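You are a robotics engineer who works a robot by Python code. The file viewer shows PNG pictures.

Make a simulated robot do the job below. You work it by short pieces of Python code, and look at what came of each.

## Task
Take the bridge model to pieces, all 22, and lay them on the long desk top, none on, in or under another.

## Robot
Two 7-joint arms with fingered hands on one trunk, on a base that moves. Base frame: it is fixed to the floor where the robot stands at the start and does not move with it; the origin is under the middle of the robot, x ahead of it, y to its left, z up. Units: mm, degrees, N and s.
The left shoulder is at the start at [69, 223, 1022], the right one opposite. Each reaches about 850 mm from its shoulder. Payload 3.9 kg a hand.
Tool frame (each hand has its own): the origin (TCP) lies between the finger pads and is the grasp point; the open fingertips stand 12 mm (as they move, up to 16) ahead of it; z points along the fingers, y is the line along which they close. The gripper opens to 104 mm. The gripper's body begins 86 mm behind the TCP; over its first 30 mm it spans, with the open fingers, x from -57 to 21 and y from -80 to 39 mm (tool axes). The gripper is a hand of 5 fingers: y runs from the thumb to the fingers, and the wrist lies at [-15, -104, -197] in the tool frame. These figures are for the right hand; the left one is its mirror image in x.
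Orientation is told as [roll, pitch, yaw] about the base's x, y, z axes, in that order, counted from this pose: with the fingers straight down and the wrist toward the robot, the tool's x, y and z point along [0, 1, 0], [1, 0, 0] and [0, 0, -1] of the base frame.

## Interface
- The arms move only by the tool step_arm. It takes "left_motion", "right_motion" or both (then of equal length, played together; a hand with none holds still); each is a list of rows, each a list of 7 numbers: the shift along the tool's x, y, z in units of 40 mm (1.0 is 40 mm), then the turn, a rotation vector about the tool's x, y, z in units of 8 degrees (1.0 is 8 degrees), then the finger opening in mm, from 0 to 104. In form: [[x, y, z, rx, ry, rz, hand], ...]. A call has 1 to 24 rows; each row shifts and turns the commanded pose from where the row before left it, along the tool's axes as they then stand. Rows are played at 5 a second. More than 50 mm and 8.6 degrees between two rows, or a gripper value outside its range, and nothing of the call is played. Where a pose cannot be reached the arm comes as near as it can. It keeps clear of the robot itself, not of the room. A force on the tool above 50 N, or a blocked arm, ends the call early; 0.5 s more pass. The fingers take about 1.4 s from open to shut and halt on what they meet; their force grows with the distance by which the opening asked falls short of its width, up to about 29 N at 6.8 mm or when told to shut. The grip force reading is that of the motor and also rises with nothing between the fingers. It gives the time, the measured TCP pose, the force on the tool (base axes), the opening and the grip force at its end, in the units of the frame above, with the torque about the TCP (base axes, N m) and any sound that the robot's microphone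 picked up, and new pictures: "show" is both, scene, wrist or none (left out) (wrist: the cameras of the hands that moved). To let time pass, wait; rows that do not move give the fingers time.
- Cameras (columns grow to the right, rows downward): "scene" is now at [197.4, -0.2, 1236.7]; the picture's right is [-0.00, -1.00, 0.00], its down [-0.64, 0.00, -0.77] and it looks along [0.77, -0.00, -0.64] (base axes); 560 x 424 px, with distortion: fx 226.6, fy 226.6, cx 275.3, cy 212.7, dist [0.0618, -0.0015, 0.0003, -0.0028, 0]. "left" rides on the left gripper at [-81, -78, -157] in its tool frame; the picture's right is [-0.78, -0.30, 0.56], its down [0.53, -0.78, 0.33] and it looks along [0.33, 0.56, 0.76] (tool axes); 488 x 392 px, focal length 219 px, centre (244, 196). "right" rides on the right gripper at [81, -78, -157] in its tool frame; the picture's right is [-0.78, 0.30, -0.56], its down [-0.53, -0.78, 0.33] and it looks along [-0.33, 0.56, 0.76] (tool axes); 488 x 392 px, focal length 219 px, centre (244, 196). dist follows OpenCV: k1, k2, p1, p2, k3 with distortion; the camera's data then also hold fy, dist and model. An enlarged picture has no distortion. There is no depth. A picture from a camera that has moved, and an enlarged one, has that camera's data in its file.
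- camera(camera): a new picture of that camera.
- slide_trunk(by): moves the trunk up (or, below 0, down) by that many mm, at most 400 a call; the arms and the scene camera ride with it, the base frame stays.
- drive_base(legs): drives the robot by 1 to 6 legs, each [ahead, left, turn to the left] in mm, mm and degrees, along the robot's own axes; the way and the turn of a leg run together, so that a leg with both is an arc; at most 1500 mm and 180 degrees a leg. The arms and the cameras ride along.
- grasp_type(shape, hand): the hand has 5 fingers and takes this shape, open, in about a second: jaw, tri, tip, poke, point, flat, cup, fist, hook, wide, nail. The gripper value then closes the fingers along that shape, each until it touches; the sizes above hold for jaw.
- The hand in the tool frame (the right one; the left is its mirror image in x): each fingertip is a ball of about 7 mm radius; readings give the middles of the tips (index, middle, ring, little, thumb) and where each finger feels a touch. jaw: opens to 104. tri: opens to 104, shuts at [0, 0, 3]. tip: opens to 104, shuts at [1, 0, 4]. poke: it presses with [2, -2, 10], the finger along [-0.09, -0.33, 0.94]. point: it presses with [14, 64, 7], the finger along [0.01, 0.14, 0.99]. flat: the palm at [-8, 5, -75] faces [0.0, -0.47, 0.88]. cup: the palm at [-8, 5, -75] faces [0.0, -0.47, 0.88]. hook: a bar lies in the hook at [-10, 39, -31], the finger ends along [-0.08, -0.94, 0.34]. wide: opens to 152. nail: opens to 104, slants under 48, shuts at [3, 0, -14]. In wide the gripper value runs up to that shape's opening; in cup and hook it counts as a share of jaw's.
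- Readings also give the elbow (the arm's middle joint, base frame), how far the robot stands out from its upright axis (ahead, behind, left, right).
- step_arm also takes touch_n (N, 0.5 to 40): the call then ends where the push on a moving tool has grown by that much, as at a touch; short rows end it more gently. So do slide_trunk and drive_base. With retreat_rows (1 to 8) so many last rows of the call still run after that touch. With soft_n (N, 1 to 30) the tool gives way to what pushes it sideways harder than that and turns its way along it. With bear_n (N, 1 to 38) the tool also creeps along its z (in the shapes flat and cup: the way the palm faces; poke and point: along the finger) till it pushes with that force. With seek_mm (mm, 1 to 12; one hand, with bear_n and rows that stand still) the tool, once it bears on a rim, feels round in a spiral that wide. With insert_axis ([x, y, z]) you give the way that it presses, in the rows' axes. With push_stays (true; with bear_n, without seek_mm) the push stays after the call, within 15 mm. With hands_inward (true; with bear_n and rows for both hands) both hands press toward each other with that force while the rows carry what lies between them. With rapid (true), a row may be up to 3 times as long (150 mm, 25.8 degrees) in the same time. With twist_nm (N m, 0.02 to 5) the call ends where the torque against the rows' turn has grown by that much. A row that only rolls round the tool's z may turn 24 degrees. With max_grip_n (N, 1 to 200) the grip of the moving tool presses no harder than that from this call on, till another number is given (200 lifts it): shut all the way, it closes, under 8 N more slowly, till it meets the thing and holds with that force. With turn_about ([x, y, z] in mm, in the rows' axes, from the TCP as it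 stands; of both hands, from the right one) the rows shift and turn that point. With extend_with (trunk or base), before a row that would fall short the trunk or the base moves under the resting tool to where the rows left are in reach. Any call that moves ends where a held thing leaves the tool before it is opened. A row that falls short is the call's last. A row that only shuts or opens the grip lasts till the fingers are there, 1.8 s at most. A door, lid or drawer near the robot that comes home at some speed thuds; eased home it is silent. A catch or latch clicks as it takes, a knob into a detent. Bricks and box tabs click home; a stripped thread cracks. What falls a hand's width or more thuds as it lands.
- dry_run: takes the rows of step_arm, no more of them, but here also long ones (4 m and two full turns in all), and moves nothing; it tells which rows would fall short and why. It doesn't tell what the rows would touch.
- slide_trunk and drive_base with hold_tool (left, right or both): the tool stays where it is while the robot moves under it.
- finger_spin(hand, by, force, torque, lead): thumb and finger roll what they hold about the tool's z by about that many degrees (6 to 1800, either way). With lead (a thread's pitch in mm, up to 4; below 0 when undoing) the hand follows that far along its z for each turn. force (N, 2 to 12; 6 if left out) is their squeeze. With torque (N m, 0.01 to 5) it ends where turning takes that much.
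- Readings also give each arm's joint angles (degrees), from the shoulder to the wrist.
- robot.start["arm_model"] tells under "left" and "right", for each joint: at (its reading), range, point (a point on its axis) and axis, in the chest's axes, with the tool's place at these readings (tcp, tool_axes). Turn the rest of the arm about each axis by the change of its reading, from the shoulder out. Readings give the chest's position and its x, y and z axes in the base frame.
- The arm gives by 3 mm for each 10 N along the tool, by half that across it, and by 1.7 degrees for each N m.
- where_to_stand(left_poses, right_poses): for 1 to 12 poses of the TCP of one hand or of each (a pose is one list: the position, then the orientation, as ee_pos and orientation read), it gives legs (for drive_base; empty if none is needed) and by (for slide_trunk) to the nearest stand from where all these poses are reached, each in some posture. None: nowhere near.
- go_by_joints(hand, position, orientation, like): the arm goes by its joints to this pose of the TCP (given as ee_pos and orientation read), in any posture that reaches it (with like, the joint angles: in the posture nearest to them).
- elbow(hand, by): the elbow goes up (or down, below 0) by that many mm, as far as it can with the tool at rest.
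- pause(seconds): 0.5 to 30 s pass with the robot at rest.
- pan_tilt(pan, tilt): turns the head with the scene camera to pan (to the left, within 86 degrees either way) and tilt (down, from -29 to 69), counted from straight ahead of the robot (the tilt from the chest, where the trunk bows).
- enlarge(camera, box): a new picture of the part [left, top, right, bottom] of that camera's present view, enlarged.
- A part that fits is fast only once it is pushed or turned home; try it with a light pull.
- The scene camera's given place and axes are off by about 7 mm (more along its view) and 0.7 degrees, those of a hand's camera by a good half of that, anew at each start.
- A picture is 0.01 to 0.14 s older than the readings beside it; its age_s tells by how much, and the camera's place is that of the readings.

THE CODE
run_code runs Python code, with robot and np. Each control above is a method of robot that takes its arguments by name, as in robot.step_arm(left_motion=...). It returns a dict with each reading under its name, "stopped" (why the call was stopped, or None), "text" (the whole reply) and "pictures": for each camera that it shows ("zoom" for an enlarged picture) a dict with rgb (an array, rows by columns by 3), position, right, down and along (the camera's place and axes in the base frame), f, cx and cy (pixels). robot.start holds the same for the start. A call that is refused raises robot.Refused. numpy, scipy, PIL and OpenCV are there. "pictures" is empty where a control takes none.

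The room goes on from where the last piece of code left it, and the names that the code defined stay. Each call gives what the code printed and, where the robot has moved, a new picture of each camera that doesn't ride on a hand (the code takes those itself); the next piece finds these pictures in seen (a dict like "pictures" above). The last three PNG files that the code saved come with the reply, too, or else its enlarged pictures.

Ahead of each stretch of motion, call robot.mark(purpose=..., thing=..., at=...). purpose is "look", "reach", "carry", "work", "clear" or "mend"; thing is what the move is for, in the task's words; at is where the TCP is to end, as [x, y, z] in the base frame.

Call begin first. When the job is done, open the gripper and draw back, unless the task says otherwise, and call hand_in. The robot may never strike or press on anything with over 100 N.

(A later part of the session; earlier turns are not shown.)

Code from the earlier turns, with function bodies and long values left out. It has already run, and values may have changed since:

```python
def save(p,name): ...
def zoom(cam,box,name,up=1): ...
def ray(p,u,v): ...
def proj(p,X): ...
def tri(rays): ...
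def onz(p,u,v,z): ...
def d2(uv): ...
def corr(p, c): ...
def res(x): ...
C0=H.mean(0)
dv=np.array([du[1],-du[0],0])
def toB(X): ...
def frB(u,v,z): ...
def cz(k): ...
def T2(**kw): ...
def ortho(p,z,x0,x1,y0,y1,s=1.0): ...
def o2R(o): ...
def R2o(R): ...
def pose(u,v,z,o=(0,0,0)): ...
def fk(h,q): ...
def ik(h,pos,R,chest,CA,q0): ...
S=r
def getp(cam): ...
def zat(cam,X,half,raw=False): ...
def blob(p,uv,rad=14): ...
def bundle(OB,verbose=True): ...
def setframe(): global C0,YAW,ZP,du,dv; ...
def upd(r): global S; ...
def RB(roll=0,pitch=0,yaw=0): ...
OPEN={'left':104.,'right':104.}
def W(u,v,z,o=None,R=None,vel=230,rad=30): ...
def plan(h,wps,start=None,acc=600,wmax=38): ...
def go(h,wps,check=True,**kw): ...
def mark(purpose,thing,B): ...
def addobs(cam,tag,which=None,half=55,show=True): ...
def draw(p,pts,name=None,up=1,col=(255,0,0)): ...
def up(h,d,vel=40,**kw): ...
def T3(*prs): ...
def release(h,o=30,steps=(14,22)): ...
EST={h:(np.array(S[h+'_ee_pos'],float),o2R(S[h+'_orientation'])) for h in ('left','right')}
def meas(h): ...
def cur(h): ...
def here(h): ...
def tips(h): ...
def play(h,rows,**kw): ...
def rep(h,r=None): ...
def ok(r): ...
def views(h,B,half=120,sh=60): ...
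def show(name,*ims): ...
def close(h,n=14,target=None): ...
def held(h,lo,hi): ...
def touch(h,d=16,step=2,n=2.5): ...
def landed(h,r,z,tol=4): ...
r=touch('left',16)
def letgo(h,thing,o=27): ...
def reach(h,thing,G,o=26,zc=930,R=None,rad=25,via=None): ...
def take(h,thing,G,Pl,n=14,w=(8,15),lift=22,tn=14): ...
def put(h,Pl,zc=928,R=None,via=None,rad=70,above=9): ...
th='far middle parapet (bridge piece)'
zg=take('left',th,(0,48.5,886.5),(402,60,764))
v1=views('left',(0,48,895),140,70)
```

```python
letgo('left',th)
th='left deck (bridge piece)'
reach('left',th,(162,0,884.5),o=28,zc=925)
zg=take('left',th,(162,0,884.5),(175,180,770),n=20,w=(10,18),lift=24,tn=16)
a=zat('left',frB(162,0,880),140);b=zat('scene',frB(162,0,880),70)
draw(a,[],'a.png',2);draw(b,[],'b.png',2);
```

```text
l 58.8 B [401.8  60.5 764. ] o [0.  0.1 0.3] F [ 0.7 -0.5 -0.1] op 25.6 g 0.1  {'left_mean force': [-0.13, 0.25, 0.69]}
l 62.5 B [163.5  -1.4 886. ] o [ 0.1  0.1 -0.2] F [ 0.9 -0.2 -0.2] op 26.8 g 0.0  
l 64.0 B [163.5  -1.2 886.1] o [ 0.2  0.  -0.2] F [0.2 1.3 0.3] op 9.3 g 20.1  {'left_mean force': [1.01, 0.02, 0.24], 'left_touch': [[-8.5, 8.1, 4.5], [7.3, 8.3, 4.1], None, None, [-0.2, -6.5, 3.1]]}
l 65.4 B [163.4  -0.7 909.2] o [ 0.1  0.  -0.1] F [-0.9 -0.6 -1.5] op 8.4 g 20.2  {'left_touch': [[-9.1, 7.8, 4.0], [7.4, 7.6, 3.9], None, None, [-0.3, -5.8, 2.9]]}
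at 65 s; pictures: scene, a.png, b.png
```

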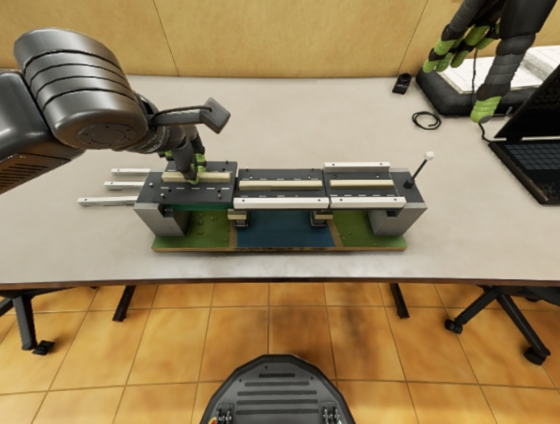

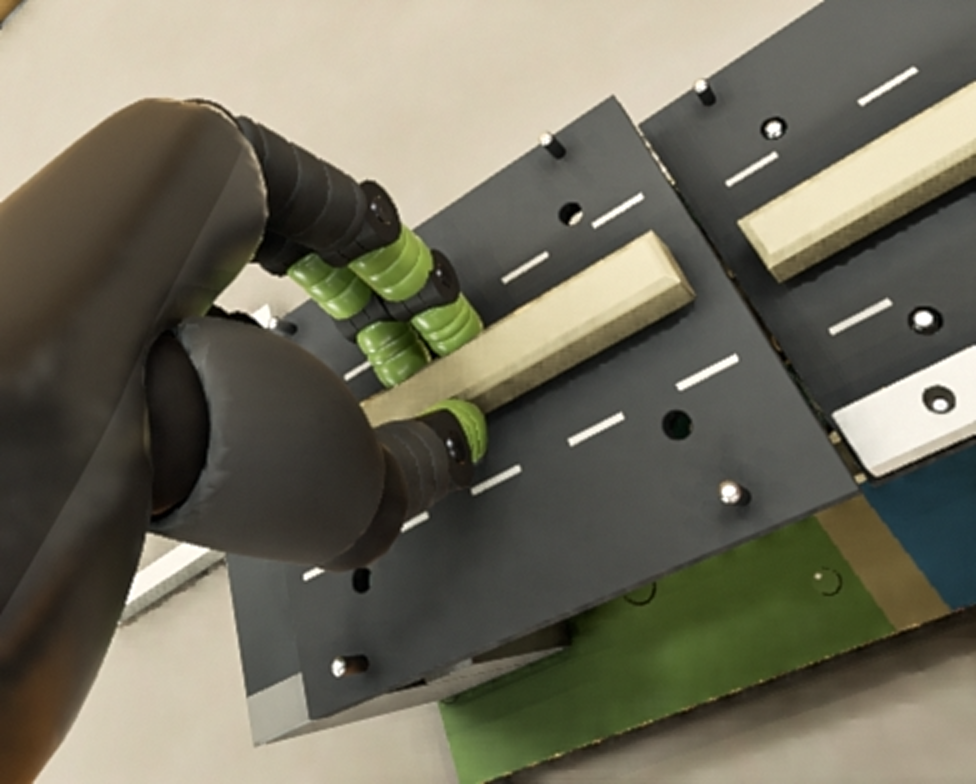

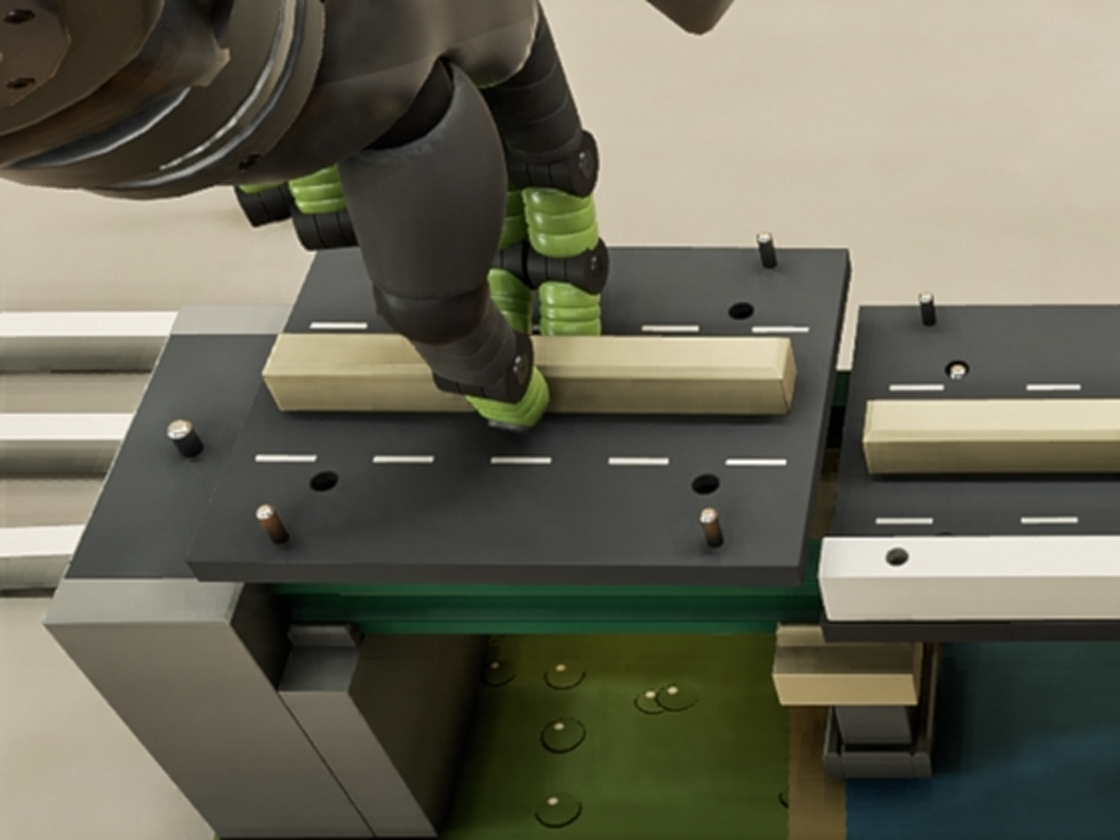

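```python
put('left',(185,175,772),zc=920,rad=50,above=11)
show('a.png',views('left',(185,175,770),140,70))
```

```text
l 67.6 B [184.4 175.4 784.4] o [-0.1  0.  -0.2] F [-0.2  0.2 -1.4] op 8.4 g 19.9  {'left_touch': [[-9.8, 8.2, 4.6], [8.1, 8.1, 3.4], None, None, [0.6, -5.8, 3.0]]}
l 69.7 B [183.8 175.2 770.8] o [-0.2 -0.3 -0.1] F [-0.2 -1.   0.3] op 8.5 g 20.4 STOP:stopped in row 8 (left hand): the force on the tool changed by as much as was asked; the commanded pose now li {'left_touch': [[-8.5, 7.8, 4.0], [8.0, 8.1, 3.8], None, None, [-0.4, -7.0, 2.4]]}
at 70 s; pictures: scene, a.png
```

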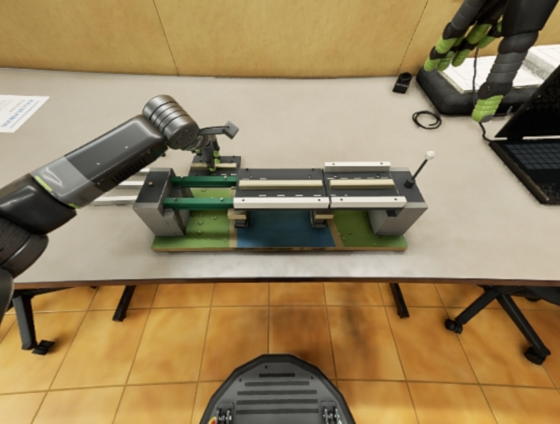

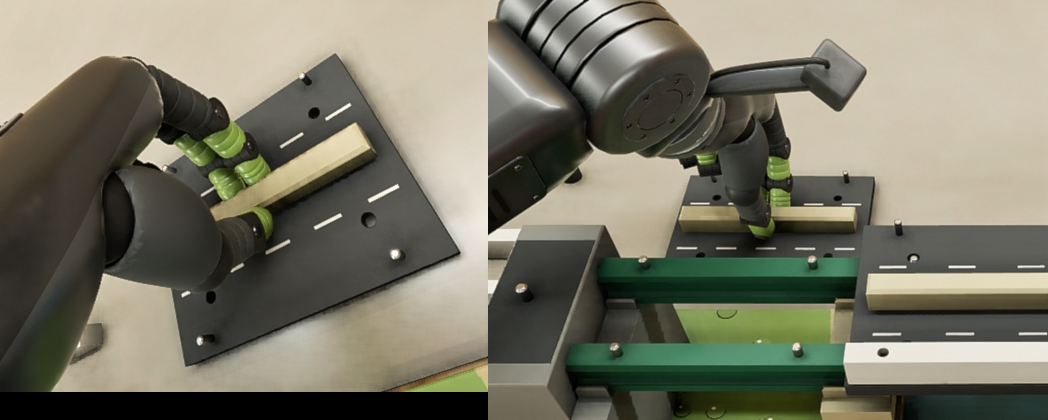

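```python
print(toB(S['left_elbow']),S['left_joint angles'])
b=zat('scene',frB(165,0,850),47);draw(b,[],'b.png',2);
a=zat('right',frB(140,0,850),47);draw(a,[],'a.png',2);
```

```text
[ 397.7 -159.7  935.9] [83.0, 34.3, -69.2, 82.7, 46.6, -70.8, 47.4]
at 70 s; pictures: b.png, a.png
```

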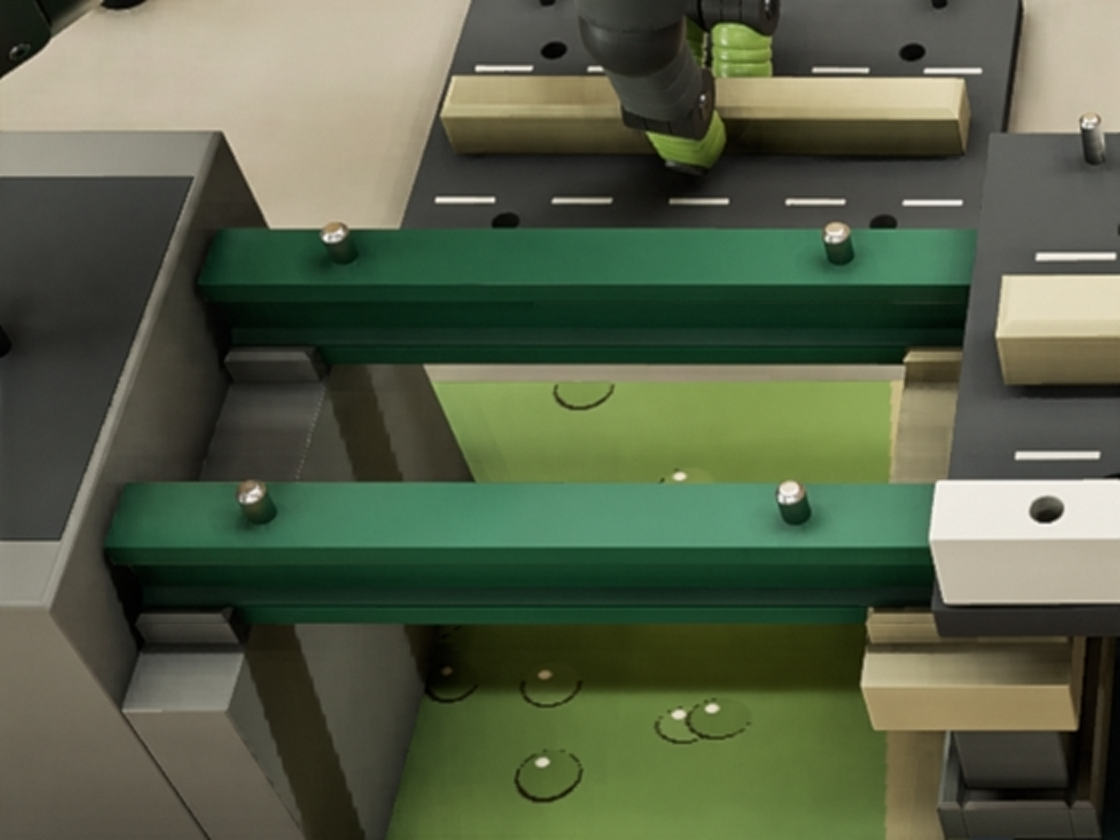

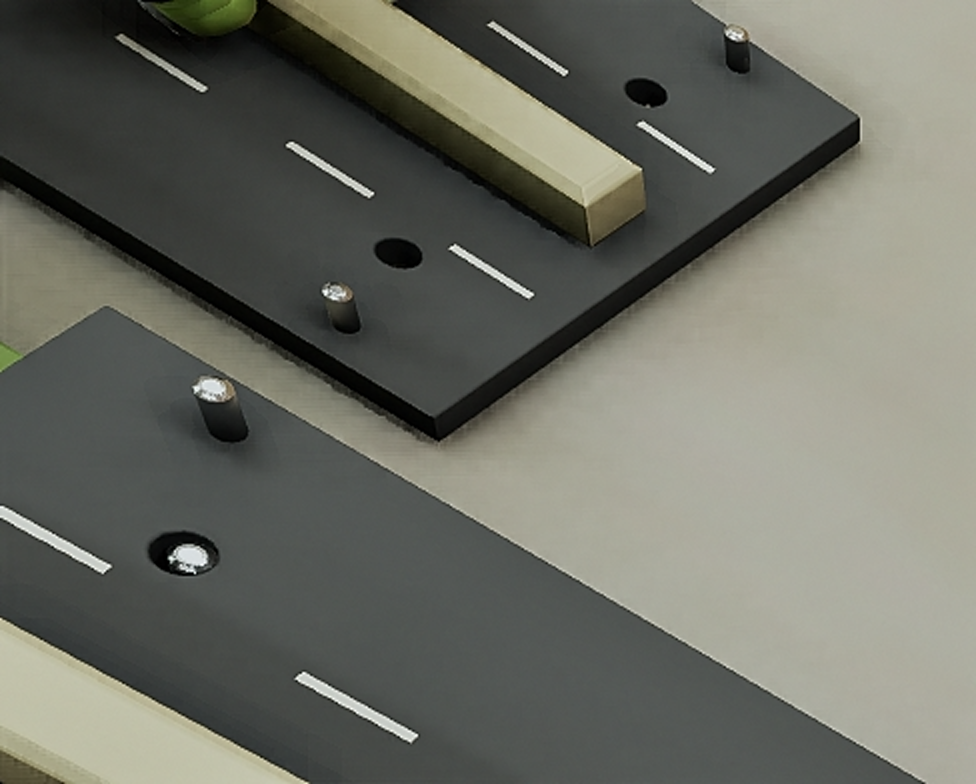

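```python
def onv(p,uv,v):
    o,d=ray(p,*d2(uv));t=(v-(o-C0)@dv)/(d@dv);return toB(o+t*d)
def oz(p,uv,z): return toB(onz(p,*d2(uv),z))
for z in (862,864,866):
    print(z,[oz(b,uv,z) for uv in ((580,229),(580,284),(540,483),(540,547))],[oz(b,uv,z) for uv in ((342,255),(839,256),(259,514),(794,515),(197,284),(105,547))])
print('near face',[onv(b,uv,-38) for uv in ((540,547),(540,562),(540,606),(540,623))])
print('cap',[oz(b,uv,840) for uv in ((862,684),(1074,684))],[onv(b,uv,-50) for uv in ((862,684),(873,728))])
```

```text
862 [array([165.6,  38.1, 862. ]), array([163.2,  24.3, 862. ]), array([161.8, -22. , 862. ]), array([159.2, -35.9, 862. ])] [array([207.7,  31.7, 862. ]), array([117.2,  31.2, 862. ]), array([208. , -28.7, 862. ]), array([117.5, -29.2, 862. ]), array([232.2,  24.5, 862. ]), array([232. , -35.6, 862. ])]
864 [array([164.7,  36.2, 864. ]), array([162.3,  22.4, 864. ]), array([160.9, -23.7, 864. ]), array([158.4, -37.5, 864. ])] [array([206.6,  29.7, 864. ]), array([116.6,  29.2, 864. ]), array([206.9, -30.3, 864. ]), array([117. , -30.8, 864. ]), array([231. ,  22.6, 864. ]), array([230.8, -37.2, 864. ])]
866 [array([163.9,  34.2, 866. ]), array([161.5,  20.5, 866. ]), array([160.1, -25.3, 866. ]), array([157.6, -39. , 866. ])] [array([205.6,  27.8, 866. ]), array([116.1,  27.3, 866. ]), array([205.8, -31.9, 866. ]), array([116.4, -32.4, 866. ]), array([229.8,  20.7, 866. ]), array([229.6, -38.8, 866. ])]
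near face [array([158.1, -38. , 864.7]), array([159.2, -38. , 860.6]), array([162.4, -38. , 848.3]), array([163.7, -38. , 843.4])]
cap [array([107.5, -48.7, 840. ]), array([ 71.1, -48.9, 840. ])] [array([107. , -50. , 841.8]), array([107.3, -50. , 828.4])]
at 70 s; pictures: none, as the robot has not moved
```

```python
letgo('left',th,28)
th='far left girder (bridge piece)'
reach('left',th,(162,30,858.5),o=28,zc=915)
v0=views('left',(162,30,855),120,60)
zg=take('left',th,(162,30,858.5),(388,10,767),n=14,w=(3,18),lift=20,tn=12)
show('a.png',v0,views('left',(162,30,870),140,60))
```

```text
l 71.8 B [183.6 175.1 770.6] o [-0.2 -0.3 -0.2] F [-0.6 -0.3 -0.4] op 25.8 g 0.1  {'left_mean force': [0.11, 0.2, 0.42]}
l 74.4 B [160.6  29.8 859.5] o [-0.1  0.2  0. ] F [-0.9 -0.3  0.3] op 26.3 g 0.1  
l 75.9 B [161.4  30.7 861.8] o [-0.2 -0.1 -0.1] F [0.1 3.6 0.4] op 8.9 g 14.3  {'left_mean force': [1.62, -0.3, 0.21], 'left_touch': [[-8.6, 6.1, 5.6], [7.5, 7.2, 4.6], None, None, [0.2, -7.8, 1.9]]}
l 77.1 B [161.7  29.9 881.1] o [-0.1  0.1 -0.1] F [ 0.2 -0.1  0.5] op 8.6 g 14.3  {'left_touch': [[-8.7, 6.0, 4.5], [7.8, 5.3, 4.4], None, None, [0.3, -7.7, 2.9]]}
at 77 s; pictures: scene, a.png
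```

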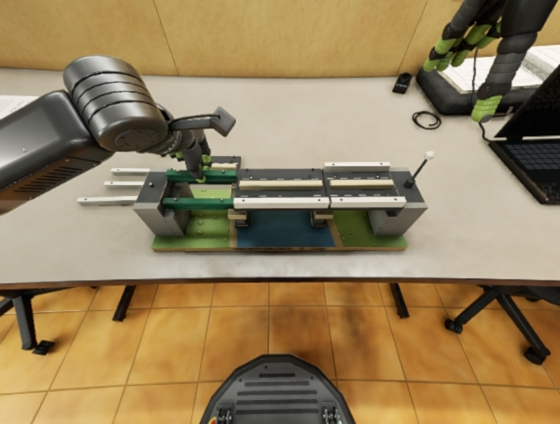

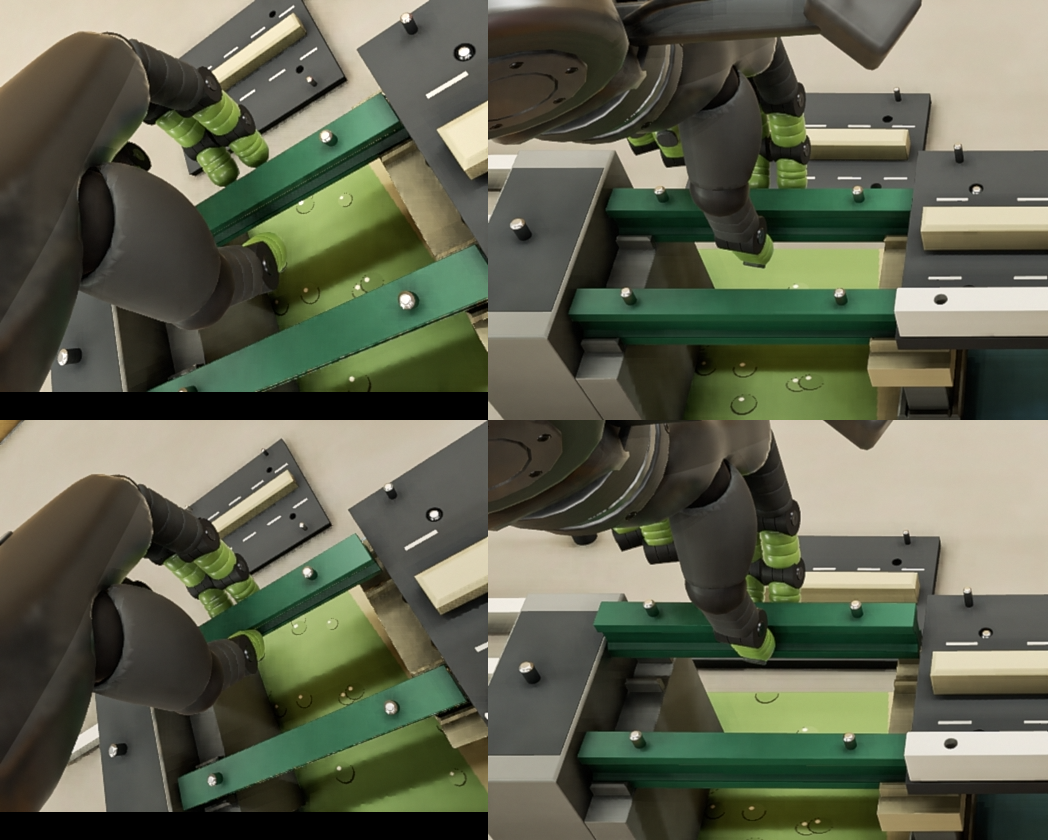

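```python
put('left',(388,10,768.5),zc=920)
v0=views('left',(388,10,765),140,70)
letgo('left',th,28)
th='near left girder (bridge piece)'
reach('left',th,(162,-30,859),o=28,zc=918)
zg=take('left',th,(162,-30,859),(388,-40,767),n=14,w=(9,18),lift=20,tn=12)
show('a.png',v0,views('left',(162,-30,870),140,60))
```

```text
l 80.4 B [387.2   8.6 780.1] o [0.2 0.2 0.3] F [-0.2 -0.4 -1. ] op 8.0 g 13.5  {'left_touch': [[-10.5, 5.8, 5.1], [8.3, 6.9, 3.8], None, None, [-0.2, -8.2, 2.8]]}
l 82.5 B [388.1   9.2 766.9] o [0.1 0.1 0.3] F [-0.2  0.   1. ] op 8.0 g 14.2 STOP:stopped in row 8 (left hand): the force on the tool changed by as much as was asked; the commanded pose now li {'left_touch': [[-10.5, 6.5, 5.7], [8.4, 6.9, 4.7], None, None, [0.4, -7.4, 2.6]]}
l 84.3 B [388.    9.1 766.4] o [0.2 0.2 0.3] F [-0.1 -0.4  0. ] op 28.4 g 0.1  {'left_mean force': [-0.04, 0.12, 0.51]}
l 87.2 B [162.  -29.9 862.6] o [ 0.1  0.1 -0.2] F [0.  0.1 0.4] op 29.1 g 0.0  
l 88.5 B [161.2 -29.7 860. ] o [ 0.1  0.  -0.1] F [-0.3  2.6  0.3] op 12.0 g 14.5  {'left_mean force': [1.06, -0.02, 0.55], 'left_touch': [[-8.6, 8.9, 4.1], [8.6, 8.1, 4.1], None, None, [-0.5, -5.8, 2.2]]}
l 90.3 B [162.6 -31.7 879.5] o [ 0.1  0.  -0.2] F [0.6 0.8 0.8] op 11.1 g 13.8  {'left_touch': [[-7.6, 8.2, 3.9], [9.6, 7.3, 4.1], None, None, [1.4, -6.1, 2.0]]}
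at 90 s; pictures: scene, a.png
```

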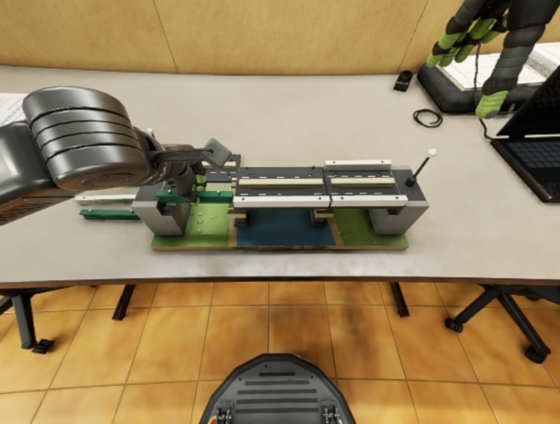

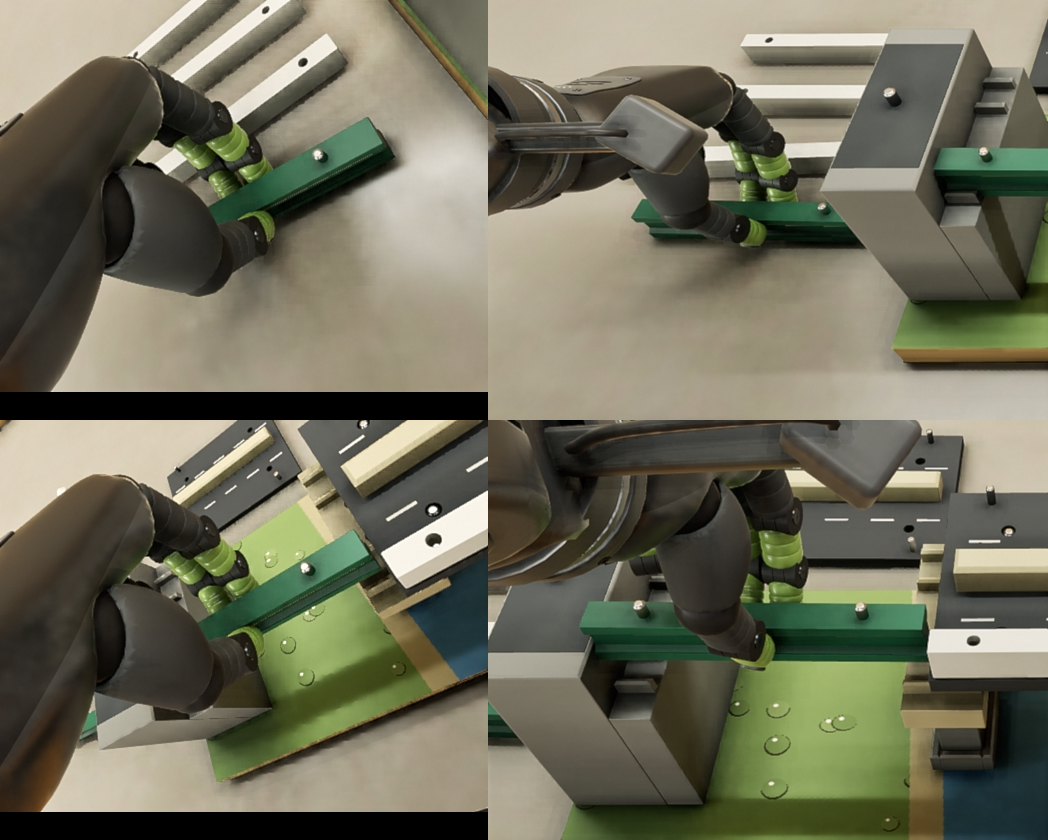

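```python
put('left',(388,-41,767),zc=920)
letgo('left',th,28)
mark('clear',th,(388,-41,915))
ok(go('left',[W(388,-41,915)]))
v0=views('left',(388,10,765),140,70)
print(S['chest position'],S['right_ee_pos'],EST['right'][0])
EST['right']=meas('right')
th='right lamp post (bridge piece)'
mark('reach',th,(-257.5,0,952))
r=upd(robot.grasp_type(shape='tri',hand='right'));print(r['right_fingertips'])
ok(go('right',[W(-257.5,0,1000,o=40,rad=20),W(-257.5,0,980,o=38,vel=120)]))
a=zat('right',frB(-258,0,960),80);b=zat('scene',frB(-258,0,950),60)
draw(a,tips('right')+[frB(-257.5,0,949.5)],'b.png',2);draw(b,tips('right')+[frB(-257.5,0,949.5)],'c.png',2);show('a.png',v0)
```

```text
l 93.4 B [389.  -41.1 776.1] o [ 0.1  0.1 -0.2] F [0.4 0.5 0. ] op 10.9 g 14.2  {'left_touch': [[-8.8, 6.2, 3.9], [9.4, 8.2, 4.0], None, None, [-0.1, -5.5, 2.2]]}
l 95.3 B [388.9 -41.  767.4] o [ 0.1  0.  -0.2] F [ 0.3 -0.   1.5] op 10.9 g 14.2 STOP:stopped in row 7 (left hand): the force on the tool changed by as much as was asked; the commanded pose now li {'left_touch': [[-9.1, 7.3, 3.3], [8.9, 7.9, 3.2], None, None, [1.0, -6.2, 2.1]]}
l 97.2 B [389.2 -40.6 767.3] o [ 0.1  0.  -0.2] F [ 0.2 -0.4 -0.1] op 28.0 g 0.1  {'left_mean force': [0.15, -0.17, 0.52]}
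l 98.7 B [386.7 -40.7 916.2] o [ 0.   0.1 -0.2] F [-0.7 -0.   0.6] op 28.1 g 0.1  
[264.9, 70.1, 1026.8] [671.1, -188.5, 1082.4] [ 669.9 -189.1 1080.6]
[[8.2, 58.5, 3.2], [-8.9, 59.4, 4.6], [-25.3, -7.7, -52.1], [-36.8, -8.7, -56.8], [0.0, -58.7, 2.1]]
r 101.7 B [-258.9   -1.2  981.9] o [ 0.  -0.1 -0.1] F [-1.1  0.9 -0.2] op 37.6 g 0.0
at 102 s; pictures: scene, b.png, c.png, a.png
```

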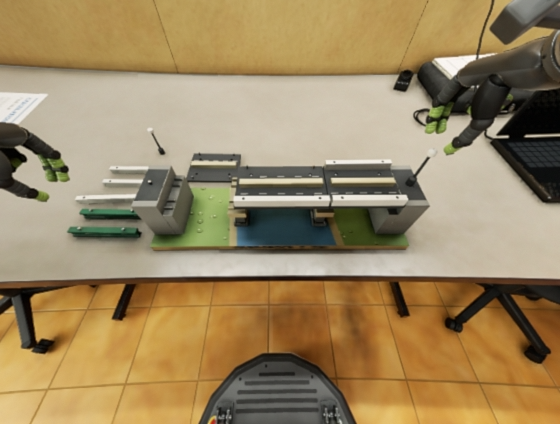

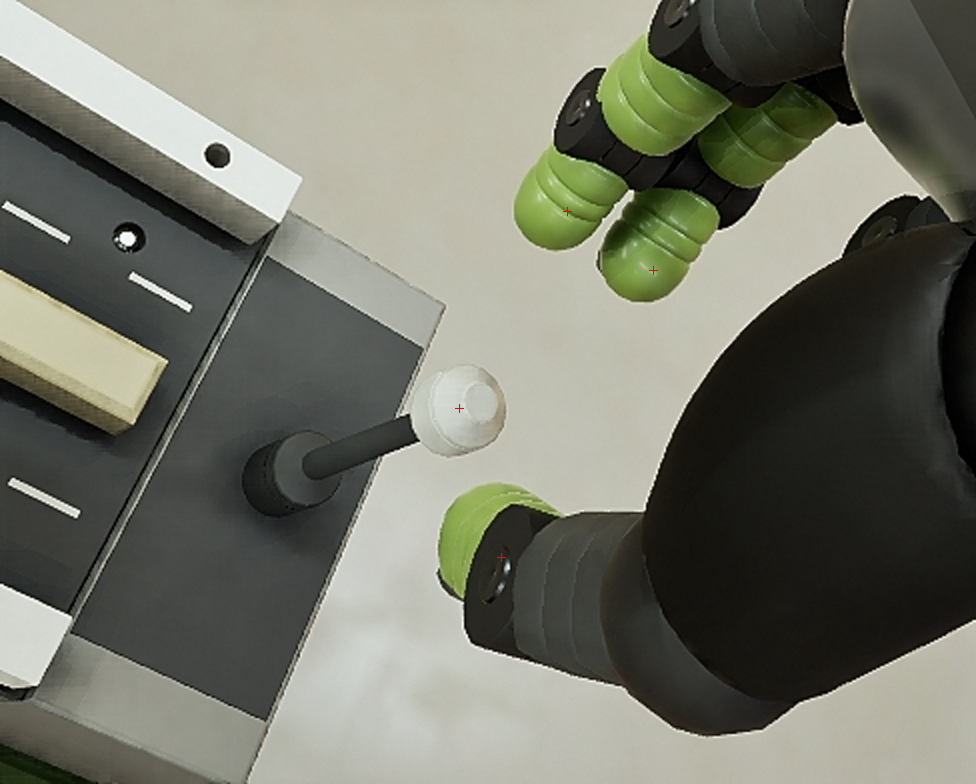

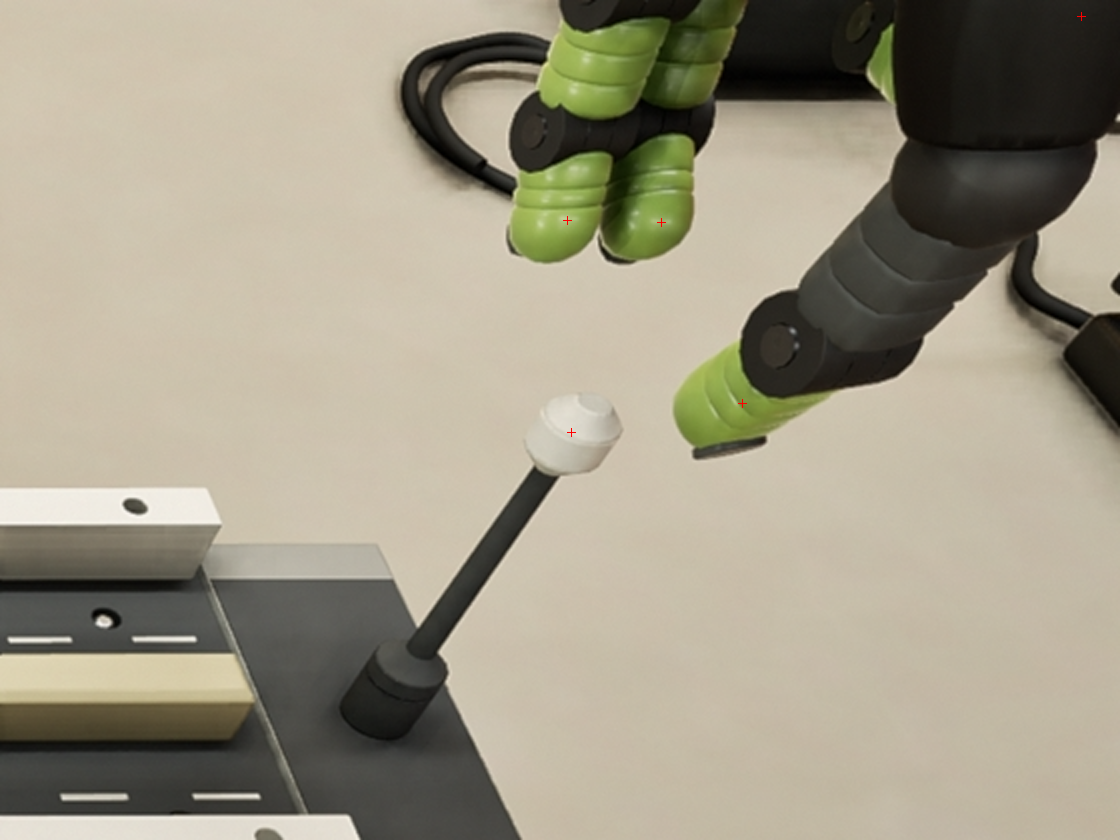

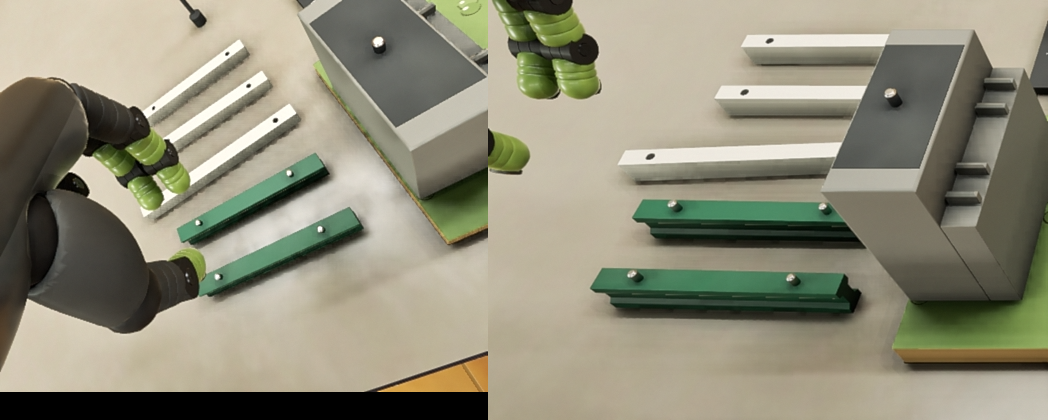

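```python
ok(go('right',[W(-257.5,0,952,o=34,vel=100)]))
zg=take('right',th,(-257.5,0,952),(-345,235,831),n=10,w=(8,18),lift=32,tn=8)
a=zat('right',frB(-258,0,930),80);b=zat('scene',frB(-258,0,940),48)
draw(a,[],'a.png',2);draw(b,[],'b.png',2);
```

```text
r 102.7 B [-258.3   -0.1  952.9] o [ 0.  -0.1 -0.1] F [-0.1  0.   0. ] op 34.3 g 0.1  
r 104.6 B [-258.2   -0.   952.9] o [ 0.  -0.1 -0.1] F [ 0.4  0.5 -0.6] op 7.3 g 7.1  {'right_mean force': [0.31, -0.09, 0.15], 'right_touch': [[5.3, 4.0, 4.4], [-4.3, 4.0, 4.1], None, None, [-0.3, -7.6, 2.2]]}
r 106.4 B [-258.2   -1.2  985.6] o [ 0.  -0.2 -0.1] F [ 0.6 -0.1 -0.1] op 6.3 g 10.0  {'right_touch': [[5.0, 3.6, 4.2], [-5.6, 3.9, 4.3], None, None, [0.4, -8.3, 3.0]], 'heard': 'pop'}
at 106 s; pictures: scene, a.png, b.png
```

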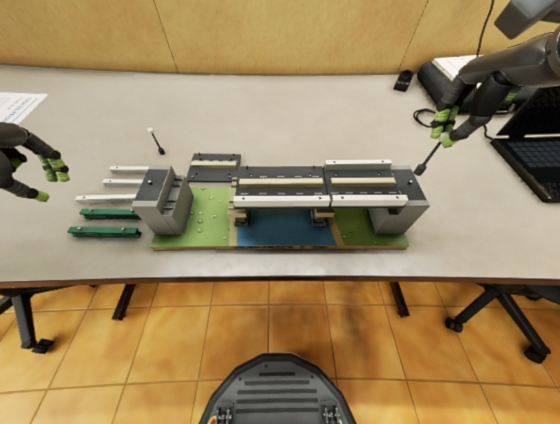

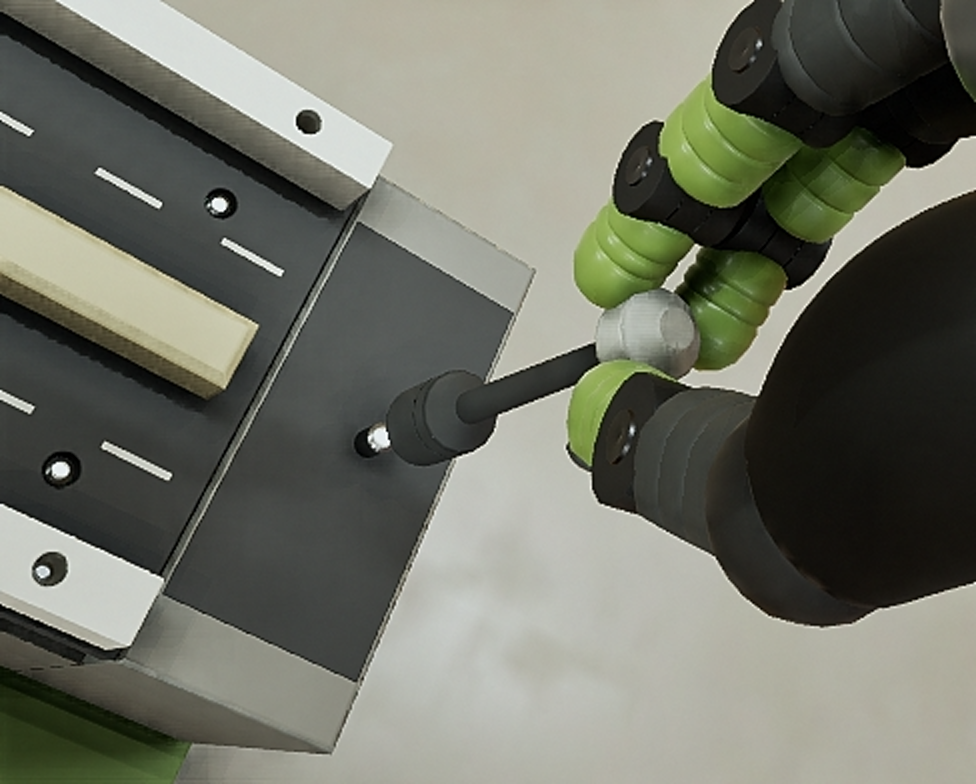

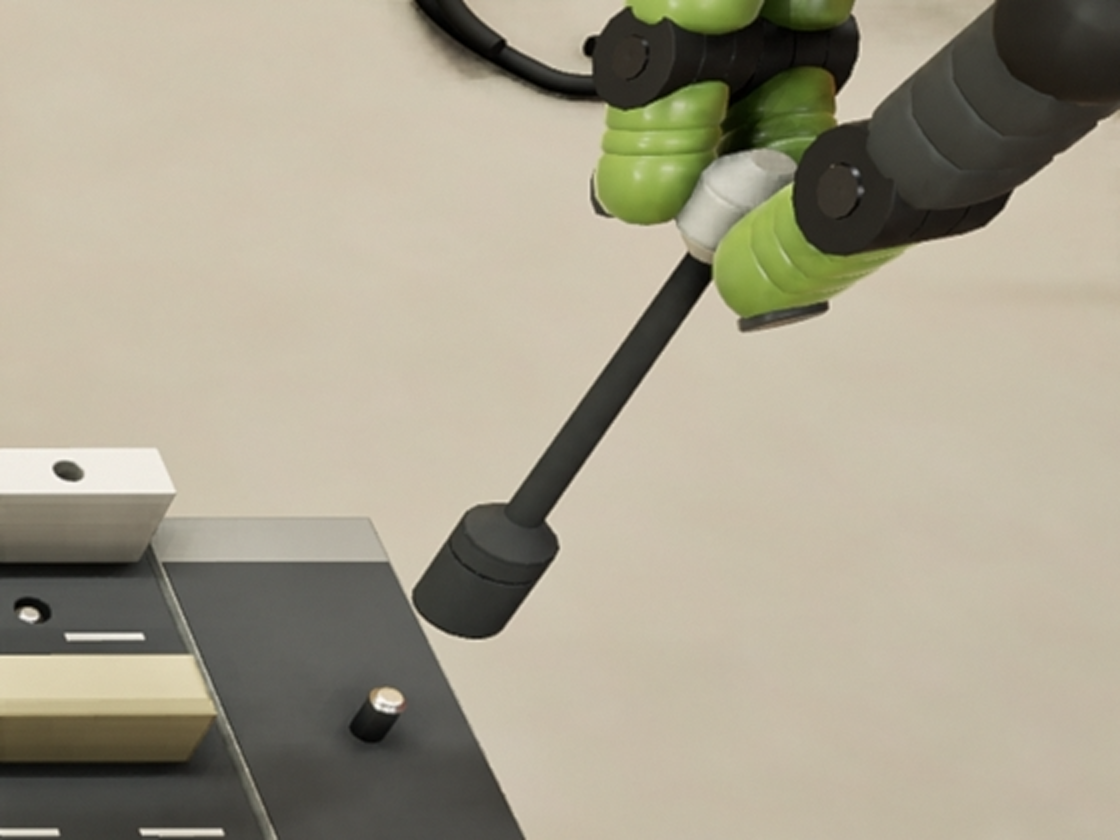

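```python
f_,e1=T3((a,(471,408)),(b,(523,520)));h_,e2=T3((a,(650,337)),(b,(741,206)));print(f_,e1,h_,e2)
d=f_-h_;pitch=float(np.clip(np.degrees(np.arctan2(d[1],-d[2])),-4,4));print('pitch',pitch,'side',np.degrees(np.arctan2(d[0],-d[2])))
Rl=RB(pitch=pitch)
ok(go('right',[W(-300,130,985,R=Rl,rad=70),W(-345,232,900,R=Rl,rad=40),W(-345,232,839,R=Rl,vel=120)]))
r=touch('right',16,step=1.6,n=2.0)
show('a.png',views('right',(-345,232,790),80,48));print(S['right_joint angles'])
```

```text
[-258.1   -1.1  922. ] [0.2, 0.2] [-258.6   -0.1  980.5] [0.1, 0.1]
pitch -0.971470885026781 side 0.45699873039693567
r 109.0 B [-345.8  230.9  840.4] o [-0.1 -0.9 -0.2] F [ 0.7  0.6 -0.1] op 6.5 g 10.2  {'right_touch': [[5.2, 3.8, 4.3], [-5.3, 4.4, 3.6], None, None, [0.4, -7.4, 3.5]]}
r 111.0 B [-344.8  233.9  830.6] o [-0.1 -0.9 -0.1] F [0.  0.3 0.5] op 6.6 g 9.6 STOP:stopped in row 8 (right hand): the force on the tool changed by as much as was asked; the commanded pose now l {'right_touch': [[4.9, 4.2, 3.9], [-5.1, 3.8, 2.0], None, None, [1.5, -7.8, 3.3]]}
[92.8, 40.7, -69.7, 57.7, -113.8, 61.5, -163.4]
at 111 s; pictures: scene, a.png
```

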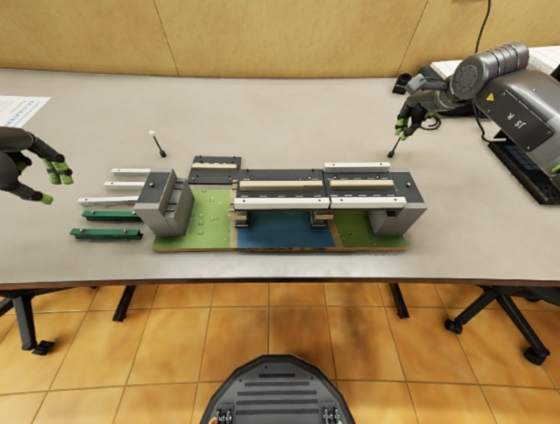

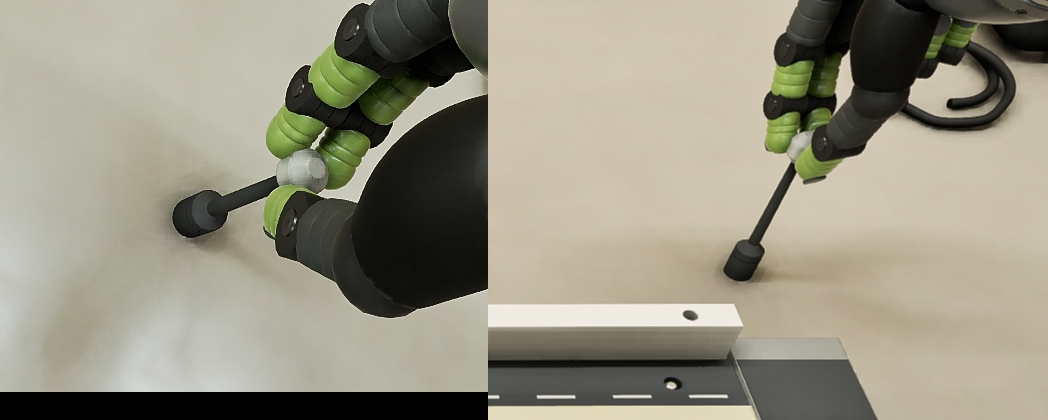

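```python
mark('clear',th,(-345,233,880));ok(release('right',36,(10,16,26)))
th='far right parapet (bridge piece)'
reach('right',th,(-162,48,886.5),zc=930)
zg=take('right',th,(-162,48,886.5),(-385,160,764))
v1=views('right',(-162,48,895),140,70)
put('right',(-385,160,zg-122.5))
show('a.png',v1,views('right',(-385,160,765),140,70));print(S['right_joint angles'],toB(S['right_elbow']))
```

```text
r 113.2 B [-344.9  233.9  830.3] o [-0.1 -0.9 -0.1] F [ 0.4 -0.   0.9] op 35.0 g 0.0  {'right_mean force': [-0.02, -0.09, 0.2]}
r 116.1 B [-162.2   45.6  886.3] o [0.  0.  0.2] F [ 1.3 -1.1  1.5] op 26.2 g 0.0  
r 117.4 B [-162.    46.8  886. ] o [0.  0.  0.3] F [ 0.   0.1 -0.6] op 9.4 g 14.6  {'right_mean force': [0.45, -0.21, 0.12], 'right_touch': [[7.5, 6.0, 3.6], [-8.8, 6.4, 4.1], None, None, [-0.4, -5.3, 2.7]]}
r 118.7 B [-161.2   46.7  909. ] o [0.  0.  0.3] F [ 0.3 -0.8  0.2] op 8.7 g 14.1  {'right_touch': [[7.8, 4.1, 4.3], [-9.0, 4.7, 3.9], None, None, [-0.3, -6.9, 2.6]]}
r 121.2 B [-384.1  157.2  772.2] o [0.  0.  0.3] F [ 0.3 -0.3 -1. ] op 9.1 g 14.5  {'right_touch': [[8.1, 5.4, 4.0], [-9.3, 5.9, 3.5], None, None, [0.4, -6.6, 1.7]]}
r 123.1 B [-385.2  158.7  764.1] o [0.  0.  0.2] F [-0.5  1.   1.1] op 9.2 g 13.8 STOP:stopped in row 7 (right hand): the force on the tool changed by as much as was asked; the commanded pose now l {'right_touch': [[8.2, 5.1, 4.1], [-8.6, 4.7, 2.9], None, None, [0.1, -7.3, 2.5]]}
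[82.2, 55.7, -69.9, 76.2, -114.5, 55.8, -157.9] [-480.  -240.8  958.6]
at 123 s; pictures: scene, a.png
```

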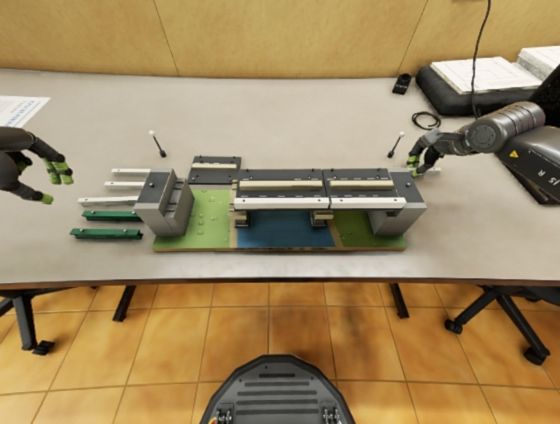

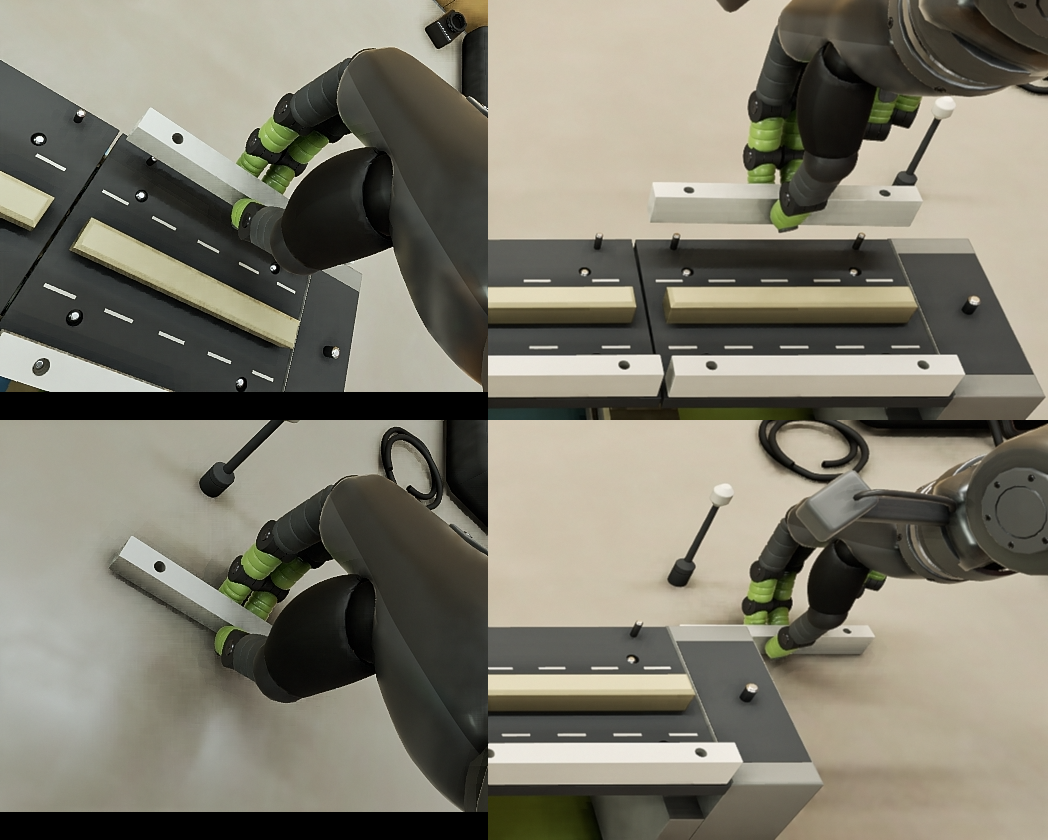

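```python
letgo('right',th)
th='near right parapet (bridge piece)'
reach('right',th,(-162,-48,886.5),zc=928)
zg=take('right',th,(-162,-48,886.5),(-385,109,764))
put('right',(-385,109,zg-122.5))
v1=views('right',(-385,110,765),140,70)
letgo('right',th)
th='near middle parapet (bridge piece)'
reach('right',th,(0,-48,886.5),zc=922)
zg=take('right',th,(0,-48,886.5),(-402,59,764))
show('a.png',v1,views('right',(0,-48,895),140,70));print(S['right_joint angles'],toB(S['right_elbow']))
```

```text
r 125.0 B [-385.2  158.6  763.8] o [0.  0.  0.2] F [-0.  -0.1  0.6] op 28.7 g 0.0  {'right_mean force': [-0.1, -0.18, 0.21]}
r 128.3 B [-161.7  -47.   887.3] o [ 0.1  0.1 -0.4] F [ 0.2 -0.4 -0.2] op 26.8 g 0.0  
r 129.6 B [-161.7  -46.7  887.5] o [ 0.1  0.1 -0.4] F [ 0.3 -0.   0.3] op 10.4 g 14.1  {'right_mean force': [0.23, -0.2, 0.09], 'right_touch': [[9.3, 4.3, 2.6], [-8.8, 4.2, 4.4], None, None, [-0.4, -8.0, 1.8]]}
r 130.9 B [-162.4  -46.7  910.1] o [ 0.1  0.1 -0.4] F [-0.3 -0.4 -0.1] op 8.1 g 14.2  {'right_touch': [[8.9, 4.3, 3.6], [-8.0, 3.0, 3.6], None, None, [0.1, -8.5, 3.2]]}
r 133.8 B [-384.   110.6  772.1] o [ 0.1  0.  -0.3] F [-0.9  0.4  0.1] op 8.0 g 14.3  {'right_touch': [[9.3, 4.4, 4.2], [-7.7, 3.6, 4.0], None, None, [0.4, -8.3, 2.7]]}
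r 135.6 B [-385.3  111.   765.5] o [ 0.1  0.  -0.3] F [0.  0.2 1.2] op 8.3 g 13.7 STOP:stopped in row 7 (right hand): the force on the tool changed by as much as was asked; the commanded pose now l {'right_touch': [[9.2, 3.9, 2.4], [-8.8, 4.1, 3.8], None, None, [0.0, -8.0, 3.1]]}
r 137.7 B [-385.4  110.9  765.3] o [ 0.1  0.  -0.3] F [ 0.3 -0.2  0.9] op 26.7 g 0.2  {'right_mean force': [0.13, 0.09, 0.28]}
r 141.3 B [ -0.1 -52.7 885.4] o [ 0.1 -0.2  0.3] F [-0.7  0.1  1.2] op 26.5 g 0.1  
r 143.3 B [ -0.2 -48.6 884.5] o [ 0.2 -0.2  0.3] F [-0.4  1.4  0.9] op 6.5 g 14.2  {'right_mean force': [1.16, -0.18, 0.16], 'right_touch': [[8.5, 4.0, 4.5], [-7.6, 4.1, 4.0], None, None, [-0.3, -7.3, 2.6]]}
r 144.5 B [ -0.6 -49.5 907.8] o [ 0.1 -0.2  0.4] F [-0.1 -0.1 -0.6] op 6.6 g 13.7  {'right_touch': [[9.0, 3.4, 4.0], [-7.8, 3.5, 4.0], None, None, [1.0, -8.7, 2.7]]}
[110.4, 21.0, -81.7, 120.3, -114.7, 100.5, -85.4] [-316.9 -122.  1070.7]
at 145 s; pictures: scene, a.png
```

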